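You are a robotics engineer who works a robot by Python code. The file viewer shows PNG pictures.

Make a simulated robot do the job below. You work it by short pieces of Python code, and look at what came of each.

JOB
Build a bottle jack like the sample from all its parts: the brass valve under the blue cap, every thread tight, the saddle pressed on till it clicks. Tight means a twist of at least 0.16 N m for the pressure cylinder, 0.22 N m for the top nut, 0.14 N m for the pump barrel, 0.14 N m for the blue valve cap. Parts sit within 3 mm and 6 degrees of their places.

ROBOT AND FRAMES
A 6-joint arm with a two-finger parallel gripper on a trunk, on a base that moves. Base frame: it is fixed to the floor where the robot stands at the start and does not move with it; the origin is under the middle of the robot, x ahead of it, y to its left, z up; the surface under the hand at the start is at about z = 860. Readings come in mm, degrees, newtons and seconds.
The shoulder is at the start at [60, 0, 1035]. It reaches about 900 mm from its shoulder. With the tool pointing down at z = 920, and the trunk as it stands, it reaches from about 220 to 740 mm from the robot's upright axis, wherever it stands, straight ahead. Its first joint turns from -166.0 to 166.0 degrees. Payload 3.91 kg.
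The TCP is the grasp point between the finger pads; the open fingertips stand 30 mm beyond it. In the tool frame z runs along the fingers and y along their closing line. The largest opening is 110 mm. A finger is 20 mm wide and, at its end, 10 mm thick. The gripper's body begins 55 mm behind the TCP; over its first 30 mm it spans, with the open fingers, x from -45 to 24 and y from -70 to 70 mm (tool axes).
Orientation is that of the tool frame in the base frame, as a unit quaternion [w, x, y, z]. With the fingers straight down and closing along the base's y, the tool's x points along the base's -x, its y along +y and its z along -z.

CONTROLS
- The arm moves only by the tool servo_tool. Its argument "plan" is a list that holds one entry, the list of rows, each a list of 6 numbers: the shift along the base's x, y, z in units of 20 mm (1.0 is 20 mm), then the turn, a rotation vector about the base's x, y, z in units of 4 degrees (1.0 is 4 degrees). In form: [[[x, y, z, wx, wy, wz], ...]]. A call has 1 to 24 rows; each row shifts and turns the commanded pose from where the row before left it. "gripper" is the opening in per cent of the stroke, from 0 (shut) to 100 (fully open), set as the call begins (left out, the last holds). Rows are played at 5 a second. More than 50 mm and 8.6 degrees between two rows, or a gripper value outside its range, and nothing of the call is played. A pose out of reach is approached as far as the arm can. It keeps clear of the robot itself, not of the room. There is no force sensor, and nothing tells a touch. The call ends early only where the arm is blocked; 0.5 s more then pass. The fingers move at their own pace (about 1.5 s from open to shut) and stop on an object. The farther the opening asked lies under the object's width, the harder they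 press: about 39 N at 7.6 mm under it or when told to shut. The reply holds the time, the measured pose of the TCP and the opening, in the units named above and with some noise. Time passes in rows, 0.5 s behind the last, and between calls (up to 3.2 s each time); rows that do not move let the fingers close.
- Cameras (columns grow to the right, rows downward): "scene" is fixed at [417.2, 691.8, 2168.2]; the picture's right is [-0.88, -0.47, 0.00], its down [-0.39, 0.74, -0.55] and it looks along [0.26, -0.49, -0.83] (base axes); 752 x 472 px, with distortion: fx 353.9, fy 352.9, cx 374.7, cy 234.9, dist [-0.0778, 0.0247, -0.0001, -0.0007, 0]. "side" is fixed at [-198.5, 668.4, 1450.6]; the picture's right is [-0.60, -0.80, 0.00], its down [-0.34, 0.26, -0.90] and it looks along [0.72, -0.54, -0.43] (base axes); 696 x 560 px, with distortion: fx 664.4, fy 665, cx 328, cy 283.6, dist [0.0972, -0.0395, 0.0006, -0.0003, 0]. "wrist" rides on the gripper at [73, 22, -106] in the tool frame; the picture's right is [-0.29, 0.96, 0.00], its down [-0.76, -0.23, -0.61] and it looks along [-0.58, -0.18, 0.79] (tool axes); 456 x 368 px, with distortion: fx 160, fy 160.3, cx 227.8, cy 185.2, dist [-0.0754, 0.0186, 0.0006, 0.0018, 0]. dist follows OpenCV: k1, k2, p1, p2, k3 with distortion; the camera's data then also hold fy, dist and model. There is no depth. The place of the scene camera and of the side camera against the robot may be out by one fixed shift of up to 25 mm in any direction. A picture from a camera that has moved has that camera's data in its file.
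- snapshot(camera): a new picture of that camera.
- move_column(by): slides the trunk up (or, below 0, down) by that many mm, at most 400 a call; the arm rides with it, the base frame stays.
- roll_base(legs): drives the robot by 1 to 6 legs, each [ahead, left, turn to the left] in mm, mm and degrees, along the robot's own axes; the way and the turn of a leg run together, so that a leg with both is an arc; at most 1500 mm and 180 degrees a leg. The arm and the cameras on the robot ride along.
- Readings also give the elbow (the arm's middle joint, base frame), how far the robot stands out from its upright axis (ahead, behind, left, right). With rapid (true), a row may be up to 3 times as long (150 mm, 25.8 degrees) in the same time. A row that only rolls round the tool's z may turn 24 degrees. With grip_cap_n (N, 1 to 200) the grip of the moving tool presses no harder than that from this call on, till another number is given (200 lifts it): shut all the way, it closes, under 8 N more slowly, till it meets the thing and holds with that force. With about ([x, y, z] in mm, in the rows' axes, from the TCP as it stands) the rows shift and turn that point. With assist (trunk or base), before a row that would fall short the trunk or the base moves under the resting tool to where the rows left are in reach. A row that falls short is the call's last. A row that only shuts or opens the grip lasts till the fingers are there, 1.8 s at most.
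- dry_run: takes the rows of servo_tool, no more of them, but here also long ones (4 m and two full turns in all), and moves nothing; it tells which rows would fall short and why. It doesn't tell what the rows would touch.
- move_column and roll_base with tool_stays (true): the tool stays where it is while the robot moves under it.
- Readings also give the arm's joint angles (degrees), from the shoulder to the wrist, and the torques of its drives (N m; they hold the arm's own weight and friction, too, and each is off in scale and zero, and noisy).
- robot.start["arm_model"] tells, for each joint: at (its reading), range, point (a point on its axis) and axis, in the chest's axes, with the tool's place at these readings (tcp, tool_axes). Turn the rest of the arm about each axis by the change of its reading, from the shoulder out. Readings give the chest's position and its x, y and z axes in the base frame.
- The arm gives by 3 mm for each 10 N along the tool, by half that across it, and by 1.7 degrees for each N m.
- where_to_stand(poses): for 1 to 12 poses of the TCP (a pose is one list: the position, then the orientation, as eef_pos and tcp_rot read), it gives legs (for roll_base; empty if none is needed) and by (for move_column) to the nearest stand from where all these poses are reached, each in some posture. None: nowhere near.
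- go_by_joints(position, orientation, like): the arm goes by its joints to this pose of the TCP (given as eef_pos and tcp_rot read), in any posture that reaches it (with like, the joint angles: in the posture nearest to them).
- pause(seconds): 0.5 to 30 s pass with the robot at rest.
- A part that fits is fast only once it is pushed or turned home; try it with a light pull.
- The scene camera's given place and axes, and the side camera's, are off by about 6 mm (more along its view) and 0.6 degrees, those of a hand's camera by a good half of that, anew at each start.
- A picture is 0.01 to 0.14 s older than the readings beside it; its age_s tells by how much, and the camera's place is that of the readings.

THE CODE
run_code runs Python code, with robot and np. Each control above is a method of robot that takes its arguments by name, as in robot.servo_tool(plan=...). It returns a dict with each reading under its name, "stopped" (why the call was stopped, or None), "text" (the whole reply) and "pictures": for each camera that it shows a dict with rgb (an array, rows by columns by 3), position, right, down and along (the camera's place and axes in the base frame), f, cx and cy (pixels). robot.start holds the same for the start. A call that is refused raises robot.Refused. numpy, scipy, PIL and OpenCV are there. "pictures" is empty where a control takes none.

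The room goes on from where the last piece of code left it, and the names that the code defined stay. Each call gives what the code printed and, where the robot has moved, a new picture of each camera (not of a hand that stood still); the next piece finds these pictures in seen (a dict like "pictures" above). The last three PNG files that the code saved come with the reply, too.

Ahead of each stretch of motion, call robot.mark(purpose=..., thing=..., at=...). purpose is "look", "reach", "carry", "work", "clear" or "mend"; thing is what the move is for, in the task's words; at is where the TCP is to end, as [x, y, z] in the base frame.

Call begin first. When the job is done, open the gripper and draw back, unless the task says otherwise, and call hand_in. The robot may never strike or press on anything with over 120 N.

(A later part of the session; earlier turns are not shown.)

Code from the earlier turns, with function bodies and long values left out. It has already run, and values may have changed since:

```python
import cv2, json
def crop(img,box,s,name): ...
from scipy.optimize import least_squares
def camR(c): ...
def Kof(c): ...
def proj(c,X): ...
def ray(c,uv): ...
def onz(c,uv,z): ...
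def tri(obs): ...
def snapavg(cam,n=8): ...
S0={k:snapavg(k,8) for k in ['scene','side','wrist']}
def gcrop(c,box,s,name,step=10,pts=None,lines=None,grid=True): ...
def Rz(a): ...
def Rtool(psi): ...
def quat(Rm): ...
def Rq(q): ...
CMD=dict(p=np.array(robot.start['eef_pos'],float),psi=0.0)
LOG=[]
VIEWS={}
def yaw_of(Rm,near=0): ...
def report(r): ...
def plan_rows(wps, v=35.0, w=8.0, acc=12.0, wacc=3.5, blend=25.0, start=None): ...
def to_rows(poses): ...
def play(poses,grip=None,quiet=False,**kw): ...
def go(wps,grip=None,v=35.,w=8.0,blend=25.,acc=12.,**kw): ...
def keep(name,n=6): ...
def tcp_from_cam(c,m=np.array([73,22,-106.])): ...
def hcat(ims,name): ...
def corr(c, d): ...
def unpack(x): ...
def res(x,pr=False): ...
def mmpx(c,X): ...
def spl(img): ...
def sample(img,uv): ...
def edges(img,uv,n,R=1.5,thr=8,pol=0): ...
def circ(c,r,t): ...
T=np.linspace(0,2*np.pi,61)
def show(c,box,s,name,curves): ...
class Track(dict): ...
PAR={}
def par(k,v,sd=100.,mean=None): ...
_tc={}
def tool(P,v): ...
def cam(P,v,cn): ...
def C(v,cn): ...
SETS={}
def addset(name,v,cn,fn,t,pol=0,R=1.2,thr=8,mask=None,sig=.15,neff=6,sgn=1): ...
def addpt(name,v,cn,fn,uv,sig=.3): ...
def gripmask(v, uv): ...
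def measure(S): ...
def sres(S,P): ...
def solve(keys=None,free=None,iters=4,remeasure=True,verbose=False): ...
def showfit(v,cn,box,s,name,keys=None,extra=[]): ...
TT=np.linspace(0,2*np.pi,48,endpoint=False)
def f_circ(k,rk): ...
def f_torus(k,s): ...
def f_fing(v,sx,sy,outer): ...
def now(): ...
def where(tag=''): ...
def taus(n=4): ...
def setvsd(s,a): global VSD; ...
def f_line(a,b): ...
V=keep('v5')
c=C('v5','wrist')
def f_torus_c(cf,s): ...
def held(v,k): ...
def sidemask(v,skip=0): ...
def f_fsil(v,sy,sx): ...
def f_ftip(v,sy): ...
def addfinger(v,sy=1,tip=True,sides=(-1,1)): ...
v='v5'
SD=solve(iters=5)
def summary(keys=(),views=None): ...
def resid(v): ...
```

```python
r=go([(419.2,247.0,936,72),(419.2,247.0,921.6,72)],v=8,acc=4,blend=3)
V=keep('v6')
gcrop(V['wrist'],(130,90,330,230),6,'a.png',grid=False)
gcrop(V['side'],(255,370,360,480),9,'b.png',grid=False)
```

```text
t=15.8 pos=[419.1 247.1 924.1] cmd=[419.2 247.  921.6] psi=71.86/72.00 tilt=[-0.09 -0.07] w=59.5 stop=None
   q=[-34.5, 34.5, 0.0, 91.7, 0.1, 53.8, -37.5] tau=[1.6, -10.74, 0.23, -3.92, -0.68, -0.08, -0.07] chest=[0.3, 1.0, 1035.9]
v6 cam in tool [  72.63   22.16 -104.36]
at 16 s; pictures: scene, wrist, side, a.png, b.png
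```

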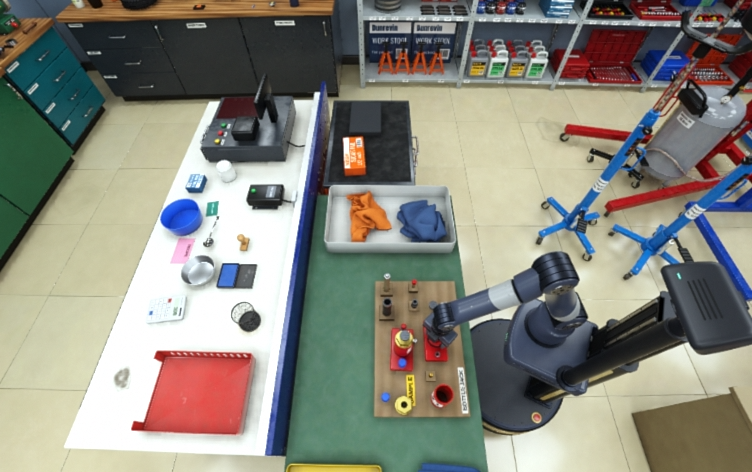

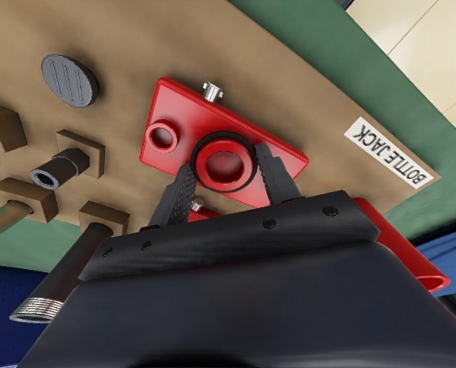

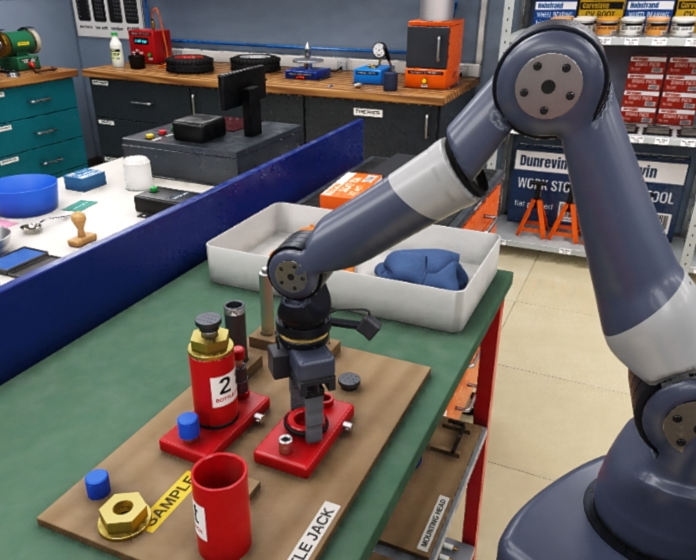

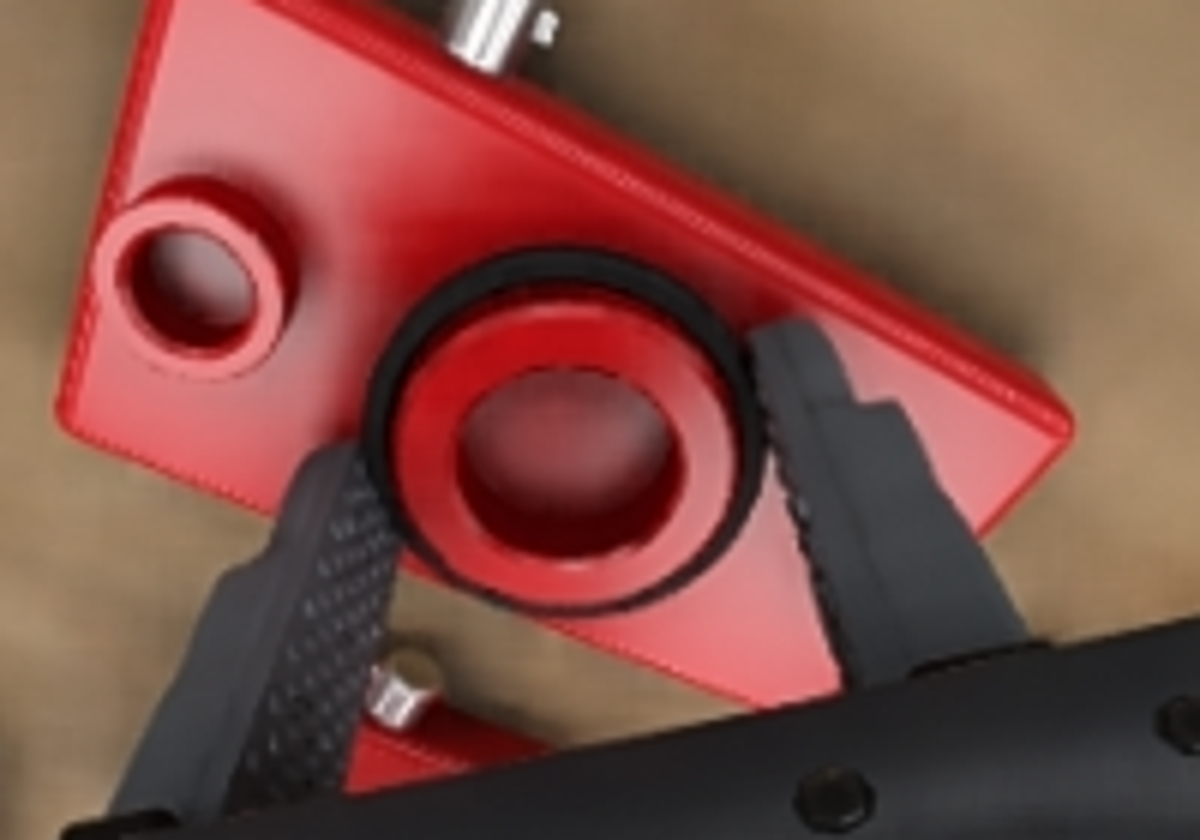

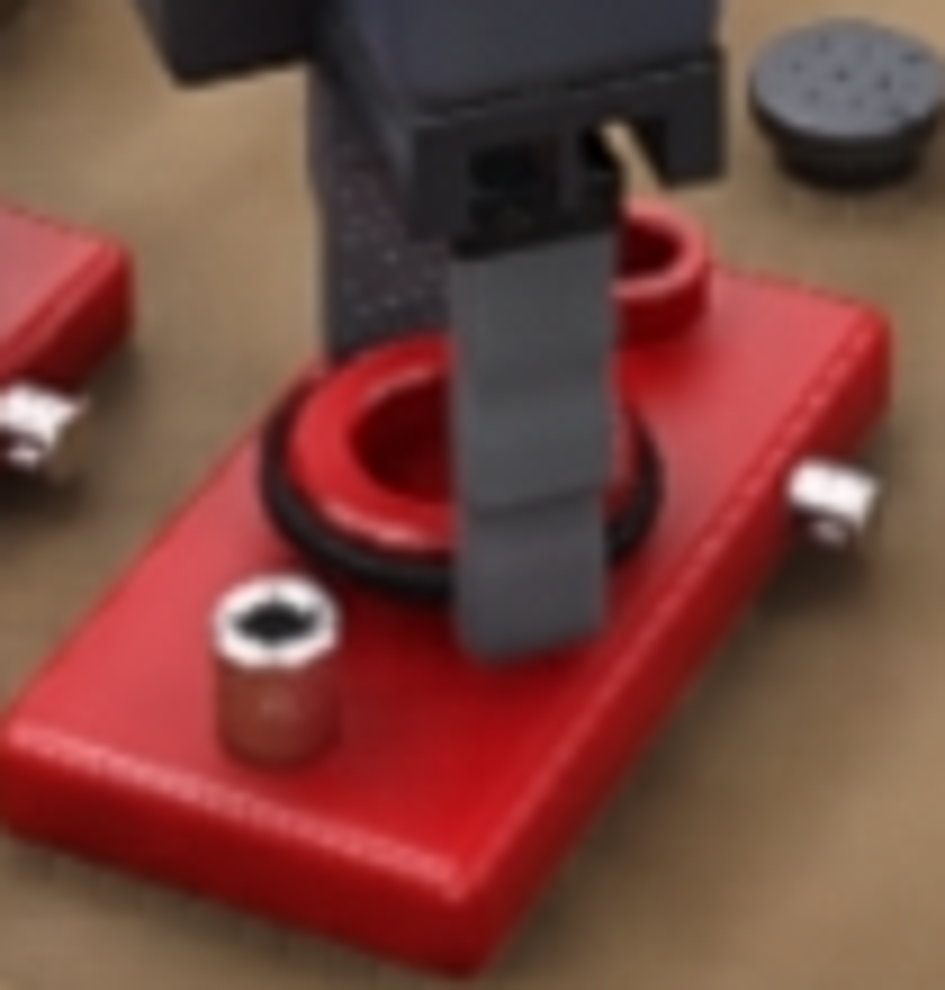

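```python
v='v6'
addfinger(v)
addset('saddle',v,'wrist',f_circ('saddle','saddle_r'),TT)
for k in('boss','pboss','barrel'): addset(k+'_i',v,'wrist',f_circ(k,k+'_ri'),TT,pol=1)
addset('pboss_o',v,'wrist',f_circ('pboss','pboss_ro'),TT,pol=-1,thr=20)
addset('edge14',v,'wrist',f_line('c1','c4'),np.linspace(.35,.95,40)); addset('edge34',v,'wrist',f_line('c4','c3'),np.linspace(.02,.2,15))
par('h_oring6',PAR['h_oring'],3)
addset('oring_o',v,'wrist',f_torus_c(held(v,'h_oring6'),1),TT,pol=1)
addset('oring_o',v,'side',f_torus_c(held(v,'h_oring6'),1),TT,pol=1,mask=lambda Q,uv,c,t:sidemask('v6')(Q,uv,c,t)&(uv[:,1]>415))
SD=solve(iters=5)
summary(['h_oring','h_oring6','wrist','zb','boss','pboss','port'],['v5','v6']); resid(v)
print('ring - boss',held('v6','h_oring6')(PAR)-PAR['boss'])
cs=C('v0','side')
def zline(k,r,zs): return [circ(np.r_[PAR[k][:2],z],r,T) for z in zs]
show(cs,(265,385,345,465),12,'a.png',zline('boss',24.8,[891])+zline('port',9,[891])+zline('pboss',13,[891]))
show(C('v1','wrist'),(285,130,385,185),12,'b.png',zline('boss',24.8,[891])+zline('port',9,[891])+zline('pboss',13,[891]))
```

```text
h_oring [ 0.09 -0.04 27.56] [0.11 0.15 0.27]
h_oring6 [ 0.13  0.49 27.1 ] [0.13 0.18 0.34]
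wrist [ 2.91 -1.72  8.2  -0.05 -0.46  0.08] [0.38 0.4  0.41 0.09 0.09 0.09]
zb [870.1] [0.62]
boss [417.86 246.81 902.66] [0.55 0.6  0.59]
pboss [444.33 196.65 900.54] [0.51 0.54 0.59]
port [391.97 296.98 910.37] [0.61 0.67 0.6 ]
v5 fit [417.16 246.77 944.79] fit-cmd [-1.14 -0.23 -0.21] dpsi 0.01 tilt [ 0.07 -0.2 ] cam-cmd [-0.99 -0.19 -0.67] eef-cmd [-1.6  1.  -0.4]
v6 fit [418.67 247.53 923.25] fit-cmd [-0.53  0.53  1.65] dpsi 0.04 tilt [-0.21 -0.15] cam-cmd [-0.35  0.68  0.88] eef-cmd [-0.1  0.1  2.5]
('fsil1-1', 'v6', 'side') 8 0.14 0.09 | ('fsil11', 'v6', 'side') 8 0.21 0.05 | ('ftip1', 'v6', 'side') 8 0.40 0.10 | ('saddle', 'v6', 'wrist') 41 0.04 0.46 | ('boss_i', 'v6', 'wrist') 44 0.15 0.52 | ('pboss_i', 'v6', 'wrist') 45 0.11 0.66 | ('barrel_i', 'v6', 'wrist') 39 -0.37 0.57 | ('pboss_o', 'v6', 'wrist') 38 -0.28 0.65 | ('edge14', 'v6', 'wrist') 37 0.01 0.14 | ('edge34', 'v6', 'wrist') 15 -0.01 0.04 | ('oring_o', 'v6', 'wrist') 27 -0.35 0.50 | ('oring_o', 'v6', 'side') 18 0.01 0.61 | 
ring - boss [ 0.2   0.68 -6.51]
at 16 s; pictures: a.png, b.png
```

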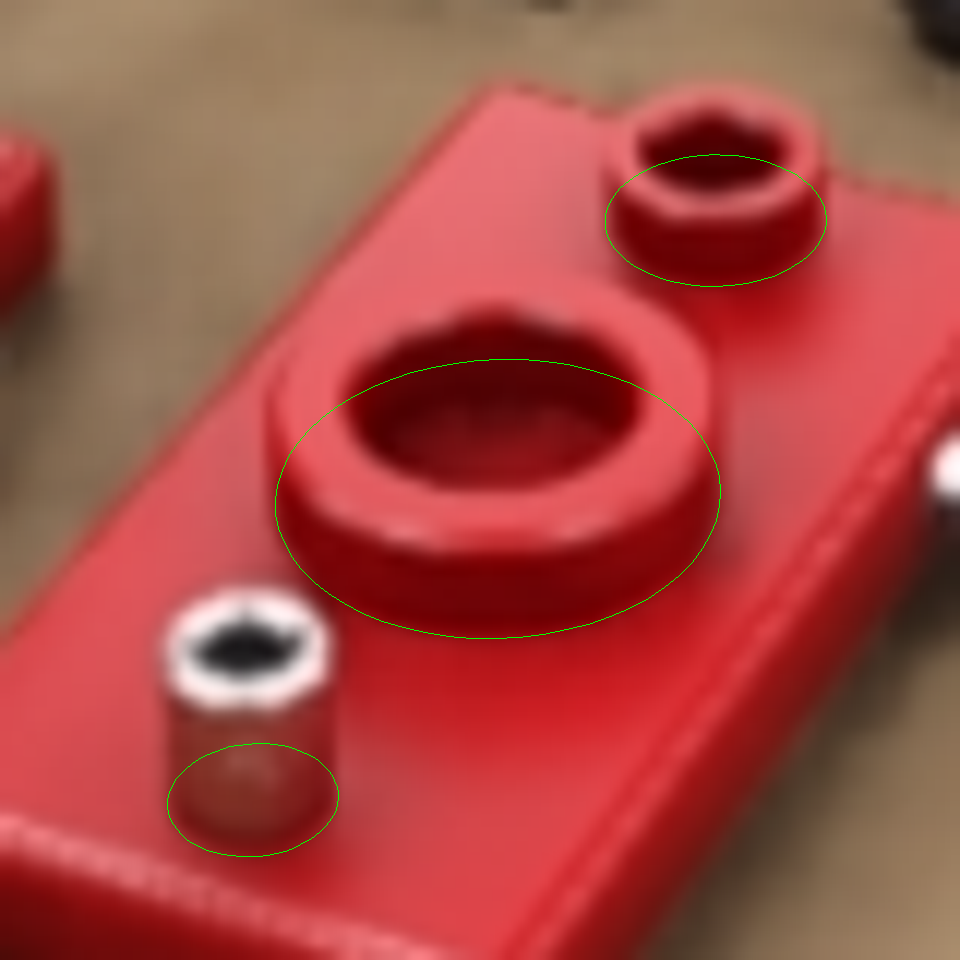

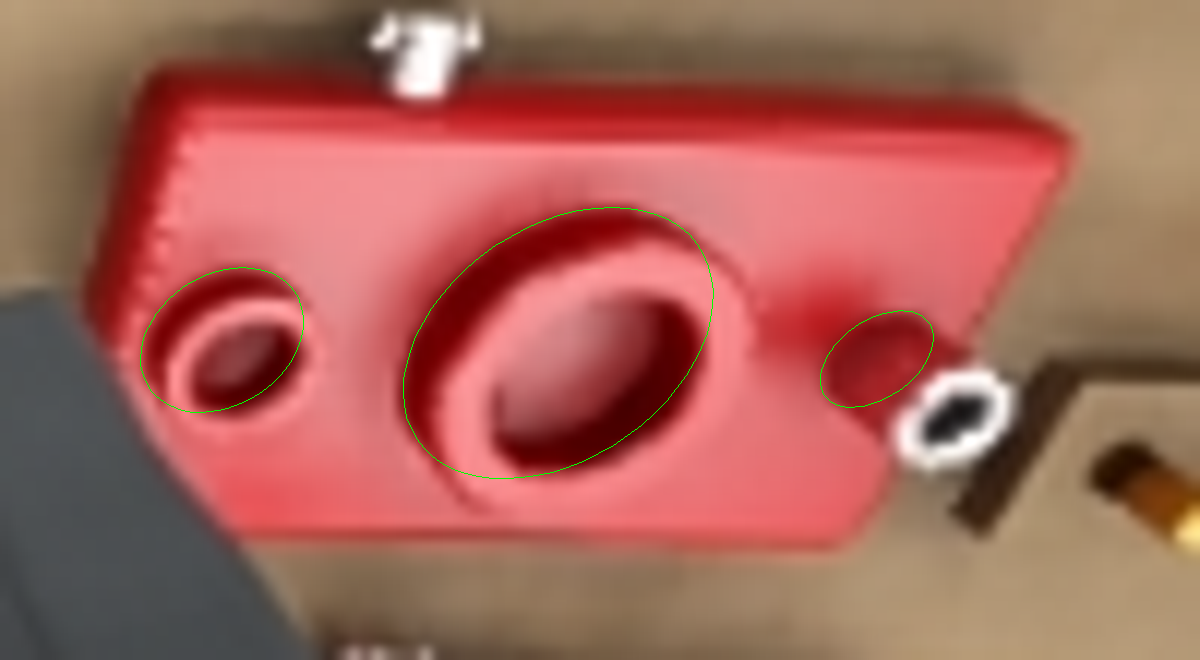

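```python
def shift(a,b,box):
    x0,y0,x1,y1=box
    A=a[y0:y1,x0:x1].astype(float); yy,xx=np.mgrid[y0:y1,x0:x1]
    def f(p):
        B=sample(b,np.stack([xx+p[0],yy+p[1]],-1)); return (B*p[2]+p[3]-A).ravel()
    return least_squares(f,[0,0,1,0],loss='soft_l1',f_scale=8).x[:2]
BOX=dict(port=(275,431,296,458),corner1=(248,444,266,466),corner2=(295,462,315,482),knob=(338,416,356,434),corner3=(342,398,358,414),scap=(174,408,202,444),saddle=(335,369,363,393))
def basecheck(img=None):
    img=snapavg('side',2)['rgb'] if img is None else img
    print({k:tuple(np.round(shift(S0['side']['rgb'],img,b),2).tolist()) for k,b in BOX.items()})
basecheck(VIEWS['v5']['side']['rgb']); basecheck(VIEWS['v6']['side']['rgb']); basecheck()
showfit('v6','wrist',(20,40,330,230),5,'a.png'); showfit('v6','side',(260,360,350,470),8,'b.png')
print(taus(2))
```

```text
{'port': (-0.03, 0.07), 'corner1': (0.0, 0.01), 'corner2': (-0.09, 0.14), 'knob': (0.07, -0.06), 'corner3': (0.06, -0.01), 'scap': (-0.04, -0.0), 'saddle': (0.09, 0.0)}
{'port': (-0.07, 0.12), 'corner1': (-0.03, 0.01), 'corner2': (-0.08, 0.06), 'knob': (0.05, -0.05), 'corner3': (0.06, -0.03), 'scap': (-0.05, -0.0), 'saddle': (0.14, 0.01)}
{'port': (-0.07, 0.12), 'corner1': (-0.03, 0.01), 'corner2': (-0.08, 0.06), 'knob': (0.04, -0.05), 'corner3': (0.07, -0.03), 'scap': (-0.05, -0.0), 'saddle': (0.14, 0.01)}
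[  1.63 -12.07   0.12  -4.12  -0.69  -0.01  -0.08]
at 17 s; pictures: scene, wrist, side, a.png, b.png
```

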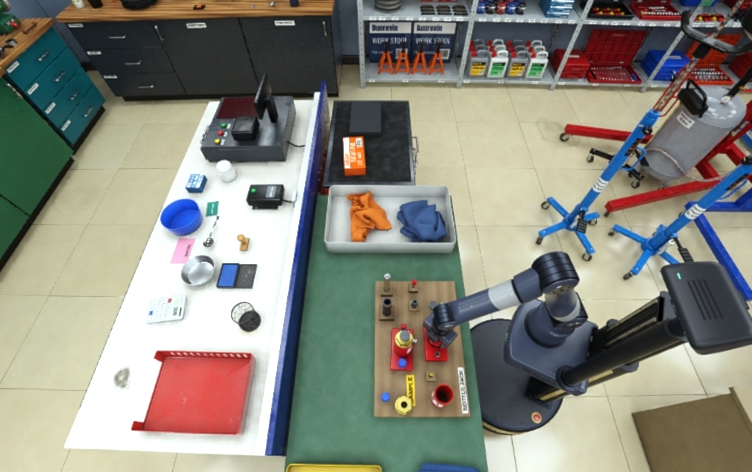

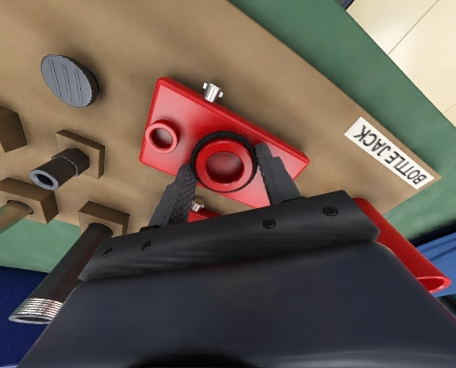

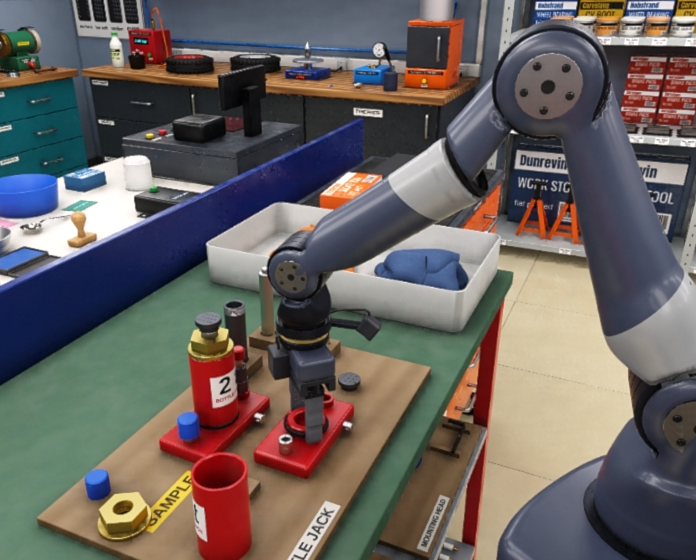

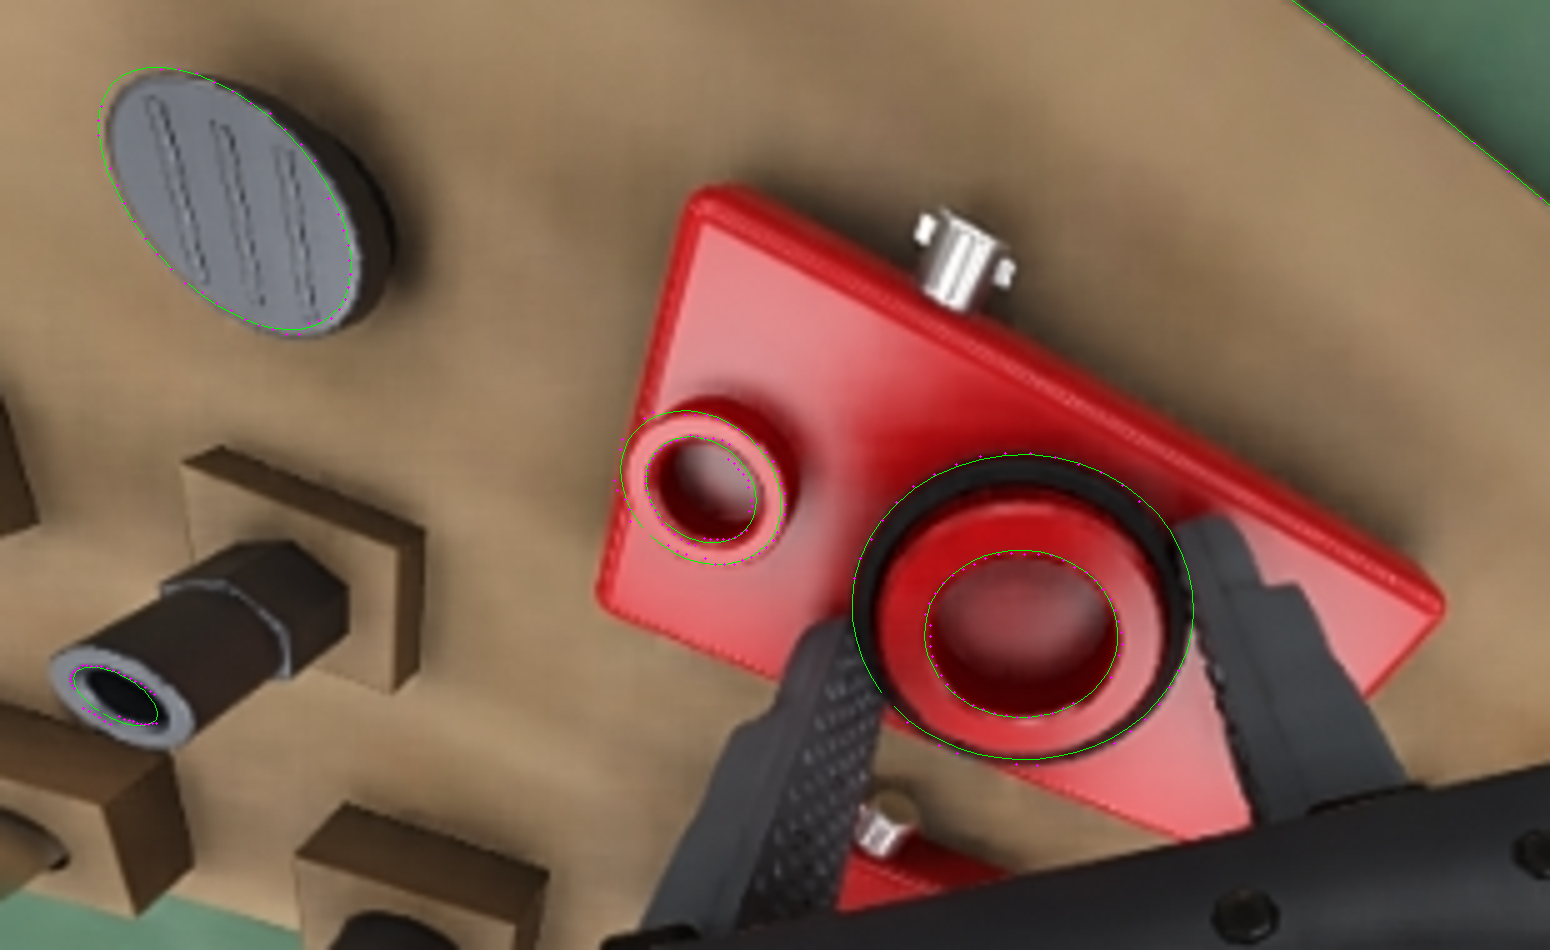

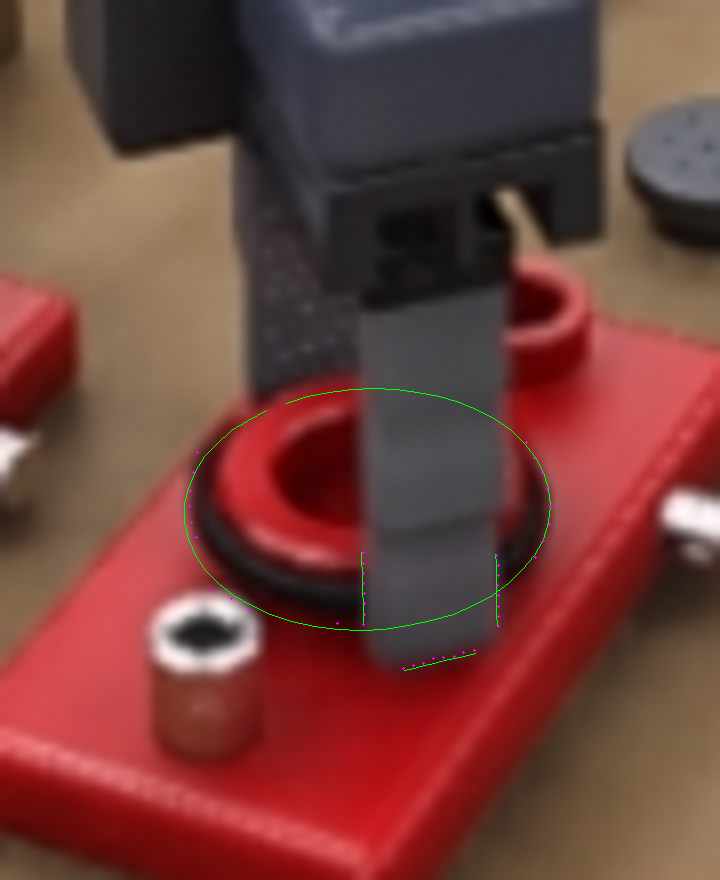

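```python
robot.mark(purpose='clear',thing='O-ring seal',at=[419,247,935])
r=play([(419.0,247.3,922.5,72),(419.0,247.3,922.5,72),(419.0,247.3,926,72),(419.0,247.3,934,72),(419,247.3,942,72),(419,247.3,946,72)],grip=68)
V=keep('v7')
gcrop(V['wrist'],(130,90,330,230),6,'a.png',grid=False)
gcrop(V['side'],(255,370,360,480),9,'b.png',grid=False)
```

```text
t=18.7 pos=[418.1 247.4 946.7] cmd=[419.  247.3 946. ] psi=71.86/72.00 tilt=[-0.09 -0.07] w=68.4 stop=None
   q=[-34.5, 32.2, 0.0, 90.6, 0.0, 57.2, -37.4] tau=[-0.21, -13.66, 0.07, -5.65, -0.05, 0.12, -0.01] chest=[0.7, 0.8, 1035.8]
v7 cam in tool [  72.1    20.86 -104.26]
at 19 s; pictures: scene, wrist, side, a.png, b.png
```

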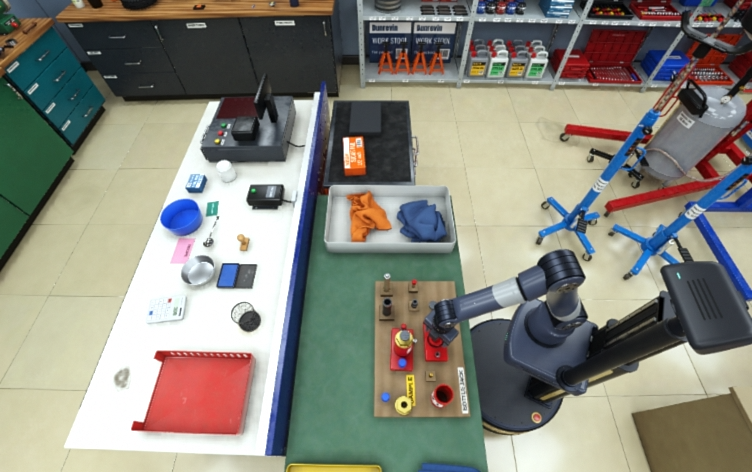

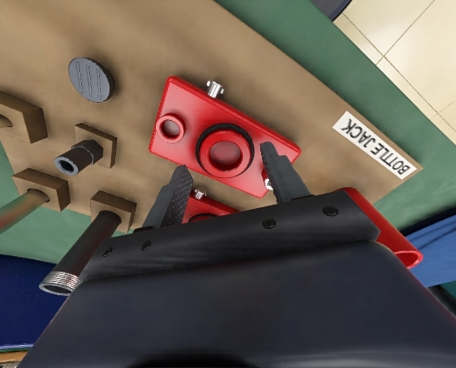

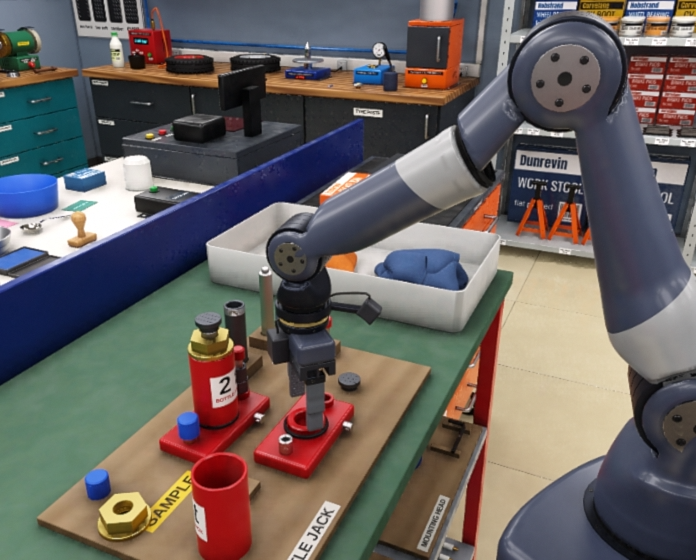

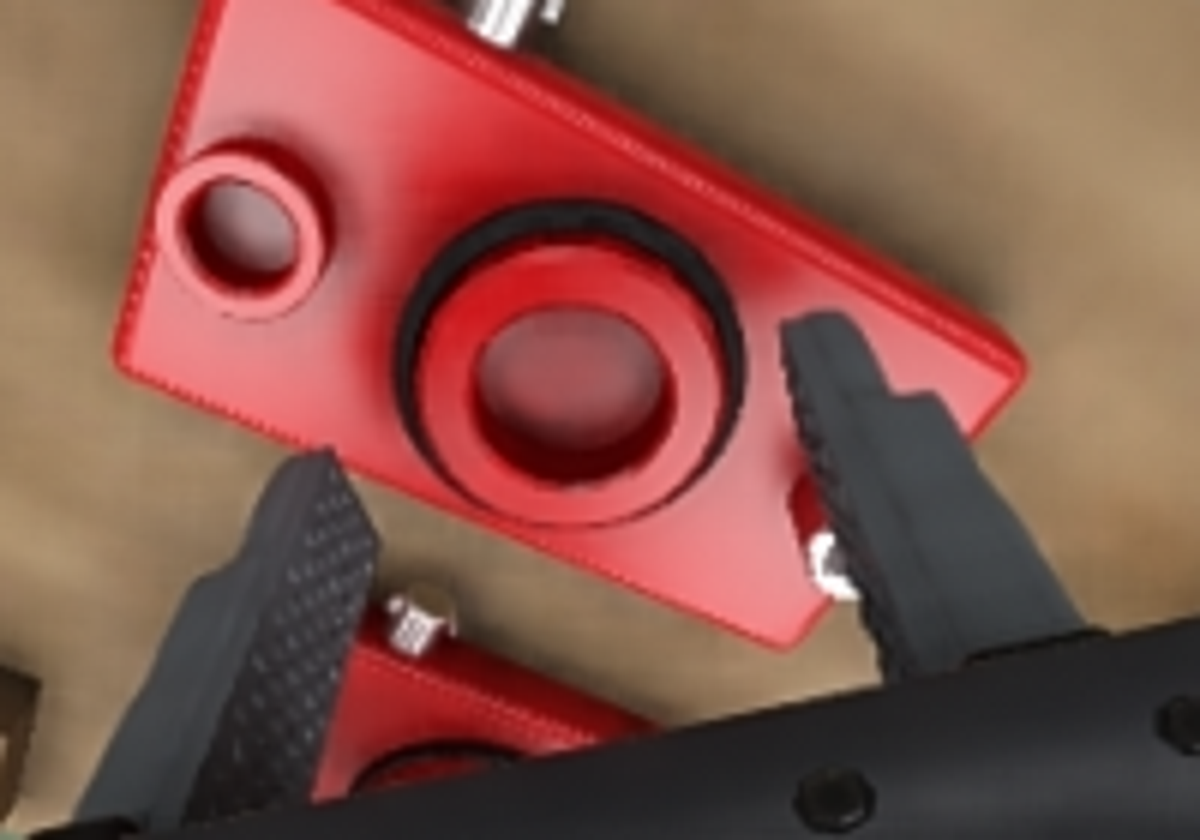

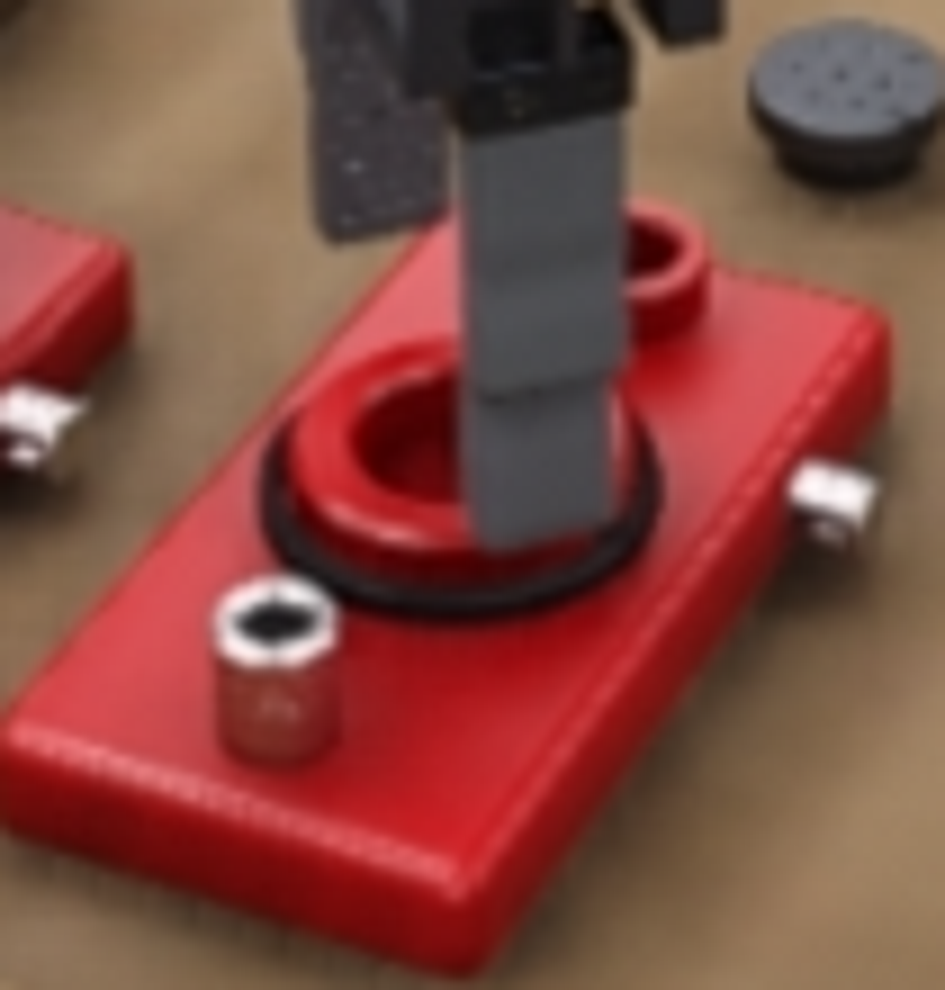

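```python
v='v7'
addfinger(v)
addset('saddle',v,'wrist',f_circ('saddle','saddle_r'),TT)
for k in('boss','pboss','barrel'): addset(k+'_i',v,'wrist',f_circ(k,k+'_ri'),TT,pol=1)
addset('edge14',v,'wrist',f_line('c1','c4'),np.linspace(.35,.95,40)); addset('edge34',v,'wrist',f_line('c4','c3'),np.linspace(.02,.2,15))
par('oring2',[418,247,893],3)
addset('oring_o',v,'wrist',f_torus('oring2',1),TT,pol=1,mask=lambda Q,uv,c,t:uv[:,1]<165)
addset('oring_o',v,'side',f_torus('oring2',1),TT,pol=1,mask=lambda Q,uv,c,t:(uv[:,1]>420)&~((uv[:,0]<295)&(uv[:,1]>430)))
# inner rims: keep only the far half, the near half mixes with the hole's floor
def farhalf(k):
    def m(Q,uv,c,t):
        d=(PAR[k]-c['position'])[:2]; d/=np.linalg.norm(d); return (Q[:,:2]-PAR[k][:2])@d>-0.35*np.linalg.norm(Q[0,:2]-PAR[k][:2])
    return m
for key,S in SETS.items():
    if key[0] in('boss_i','pboss_i') and key[1] in('v5','v6','v7'): S['mask']=farhalf(key[0][:-2])
for key in [('pboss_o','v5','wrist'),('pboss_o','v6','wrist'),('oring_o','v6','side'),('oring_o','v6','wrist')]: SETS.pop(key,None)
SD=solve(iters=5)
summary(['oring2','h_oring','wrist','zb','boss','pboss','port','valve','res','cap'],['v5','v6','v7']); resid(v)
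p,Rt=tool(PAR,v); c=C(v,'side')
def rect(x0,x1,y0,y1,z): return np.array([[x0,y0,z],[x1,y0,z],[x1,y1,z],[x0,y1,z],[x0,y0,z]],float)
show(c,(255,290,390,440),7,'a.png',[p+rect(-24,24,-70,70,-55)@Rt.T,p+rect(-45,-24,-30,30,-55)@Rt.T])
vz=lambda z,r:circ(np.r_[PAR['valve'][:2],z],r,T)
hcat([show(C('v1','wrist'),(360,152,395,182),20,None,[vz(PAR['valve'][2],4),vz(880.5,4)]),show(C('v0','wrist'),(416,8,456,52),14,None,[vz(PAR['valve'][2],4),vz(880.5,4)])],'b.png')
showfit('v7','wrist',(40,40,330,230),5,'c.png')
```

```text
oring2 [418.64 247.38 893.72] [0.51 0.55 0.58]
h_oring [ 0.18  0.   27.5 ] [0.11 0.15 0.27]
wrist [ 2.84 -1.69  7.98 -0.07 -0.51  0.09] [0.38 0.39 0.41 0.08 0.09 0.09]
zb [870.14] [0.59]
boss [417.59 247.2  902.47] [0.5  0.55 0.56]
pboss [444.6  196.86 900.51] [0.48 0.5  0.56]
port [391.75 297.35 910.31] [0.55 0.61 0.56]
valve [383.01 368.75 900.19] [0.83 1.07 1.05]
res [326.77 421.54 970.47] [1.07 0.89 0.96]
cap [488.43 502.35 896.22] [1.23 1.02 0.99]
v5 fit [417.02 247.04 944.6 ] fit-cmd [-1.28  0.04 -0.4 ] dpsi -0.02 tilt [ 0.05 -0.16] cam-cmd [-0.99 -0.19 -0.67] eef-cmd [-1.6  1.  -0.4]
v6 fit [418.56 247.58 923.56] fit-cmd [-0.64  0.58  1.96] dpsi -0.02 tilt [-0.11 -0.11] cam-cmd [-0.35  0.68  0.88] eef-cmd [-0.1  0.1  2.5]
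v7 fit [419.24 247.43 945.15] fit-cmd [ 0.24  0.13 -0.85] dpsi 0.12 tilt [-0.15 -0.03] cam-cmd [ 0.42  0.89 -0.89] eef-cmd [-0.9  0.1  0.7]
('fsil1-1', 'v7', 'side') 8 -0.04 0.02 | ('fsil11', 'v7', 'side') 7 0.05 0.45 | ('ftip1', 'v7', 'side') 8 0.19 0.09 | ('saddle', 'v7', 'wrist') 41 0.01 0.43 | ('boss_i', 'v7', 'wrist') 29 -0.17 0.39 | ('pboss_i', 'v7', 'wrist') 22 -0.03 0.40 | ('barrel_i', 'v7', 'wrist') 43 -0.24 0.55 | ('edge14', 'v7', 'wrist') 37 -0.02 0.45 | ('edge34', 'v7', 'wrist') 14 -0.00 0.03 | ('oring_o', 'v7', 'wrist') 31 0.29 0.23 | ('oring_o', 'v7', 'side') 22 0.06 0.23 |
at 19 s; pictures: a.png, b.png, c.png
```

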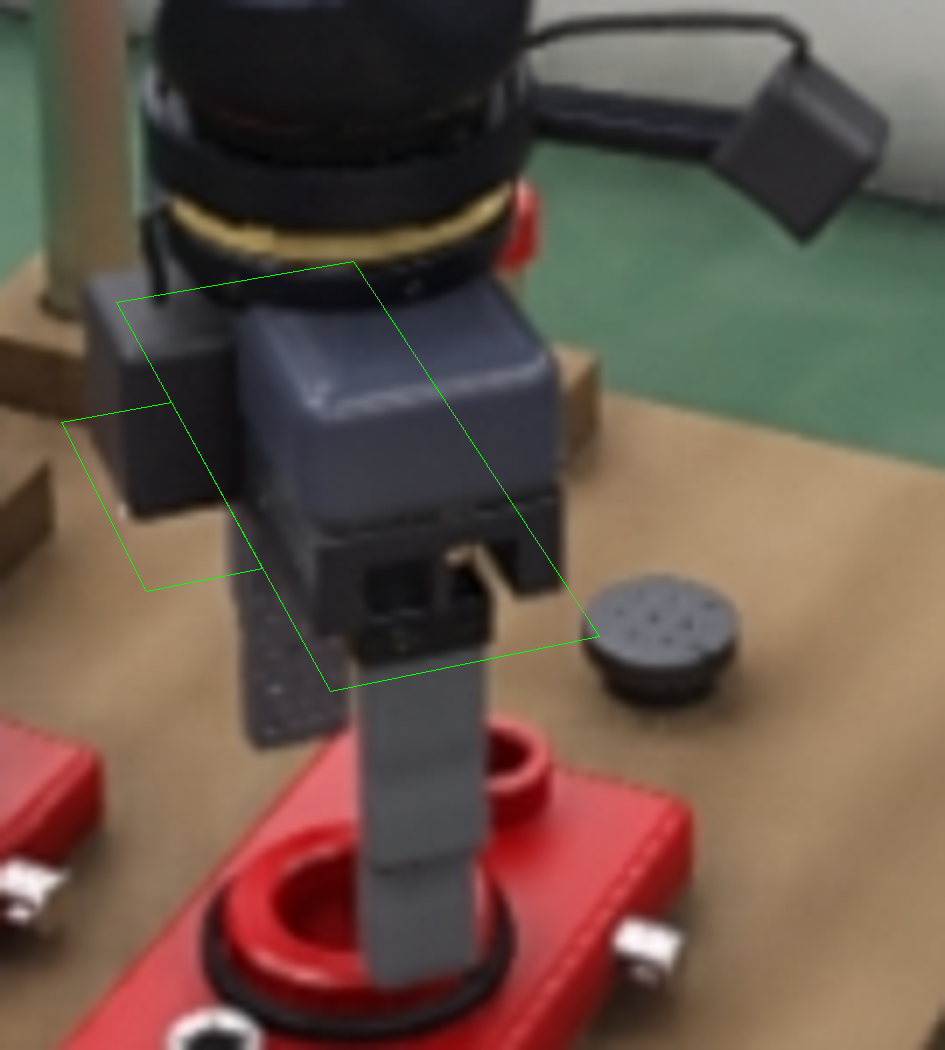

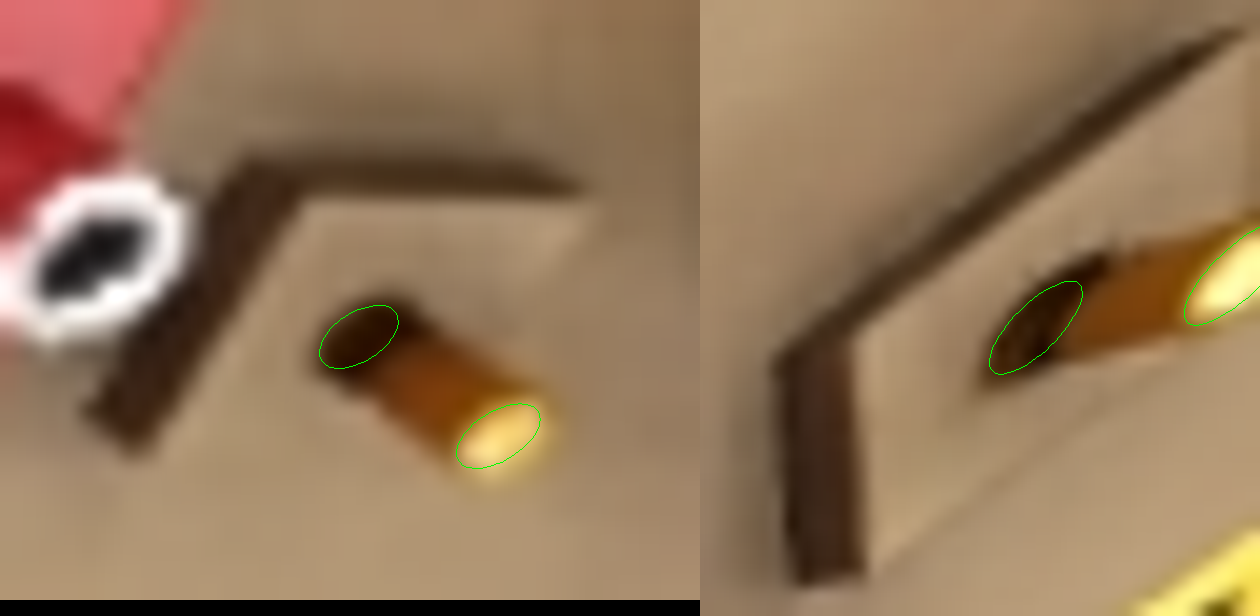

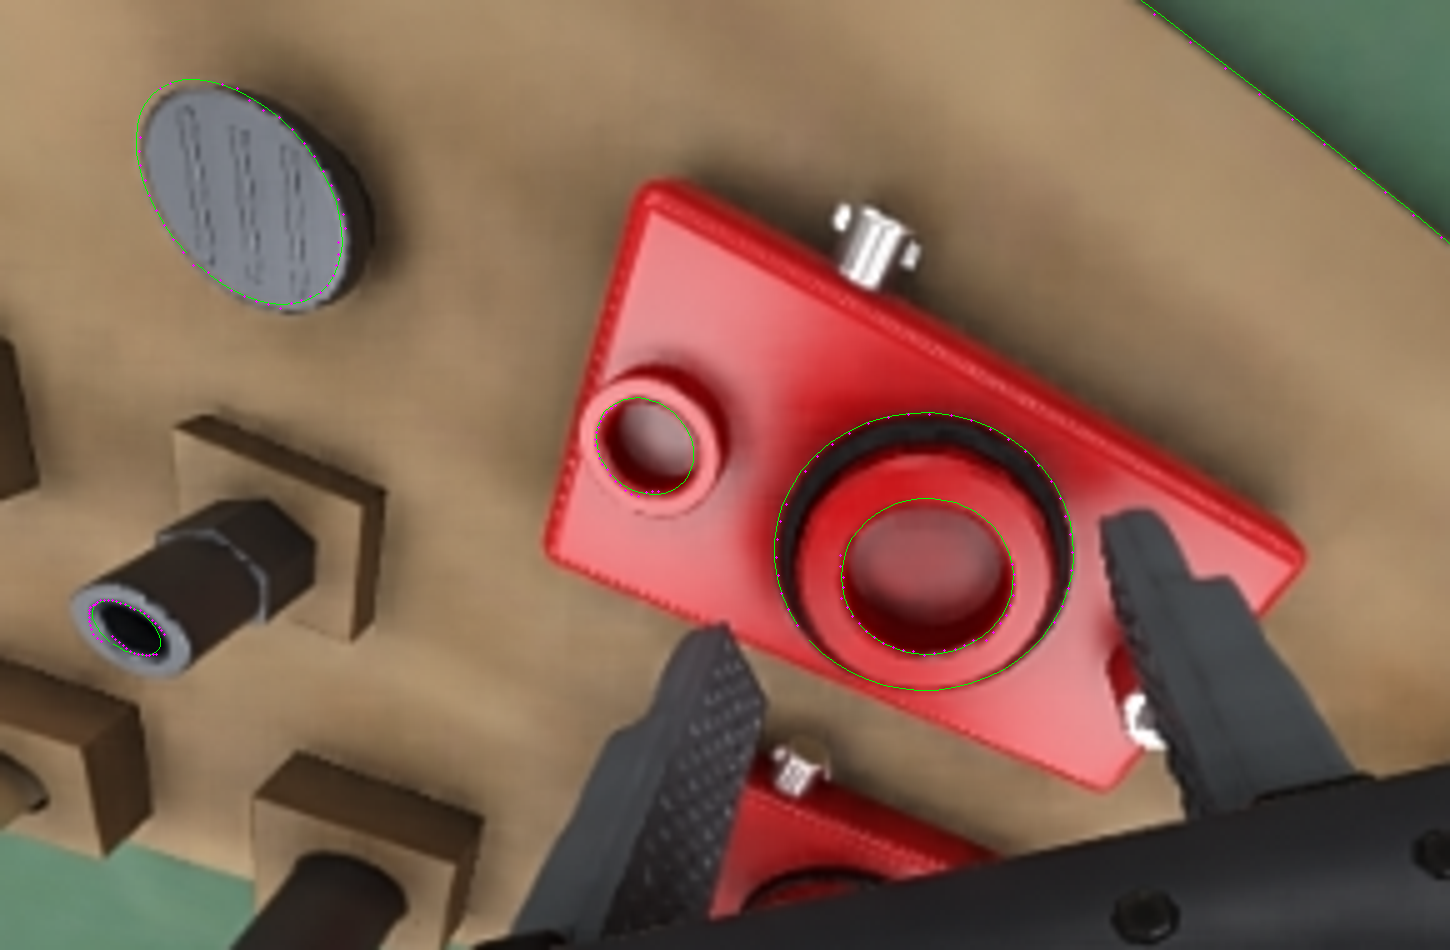

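```python
def keep(name,n=6,settle=True):
    r=robot.pause(seconds=0.5) if settle else LOG[-1]['r']
    V=dict(wrist=snapavg('wrist',n),side=snapavg('side',2),scene=snapavg('scene',1),r={k:v for k,v in r.items() if k!='pictures'},cmd=np.r_[CMD['p'],CMD['psi']])
    for k in('wrist','side','scene'): V[k].pop('all')
    VIEWS[name]=V; _tc.pop(name,None)
    print(name,'tau',r['joint torques'],'w',r['gripper_width'],'eef',r['eef_pos'])
    return V
robot.mark(purpose='reach',thing='brass valve',at=[383,369,922])
r=go([(410,275,962,72),(383.5,368.5,962,72),(383.5,368.5,945,72)],grip=34,blend=30)
V=keep('v8')
c=C('v8','wrist')
gcrop(V['wrist'],(130,80,330,230),6,'a.png',grid=False,lines=[proj(c,vz(PAR['valve'][2],4)),proj(c,vz(882,5))])
```

```text
t=21.0 pos=[382.9 368.9 945.8] cmd=[383.5 368.5 945. ] psi=71.86/72.00 tilt=[0. 0.] w=35.8 stop=None
   q=[-48.6, 39.2, 0.0, 78.9, 0.1, 61.9, -23.3] tau=[-0.12, -15.62, -0.23, -5.89, -0.02, 0.08, -0.01] chest=[0.6, 1.0, 1035.8]
v8 tau [0.09, -16.21, 0.04, -5.94, -0.01, 0.17, -0.06] w 35.8 eef [383.1, 368.0, 945.0]
at 22 s; pictures: scene, wrist, side, a.png
```

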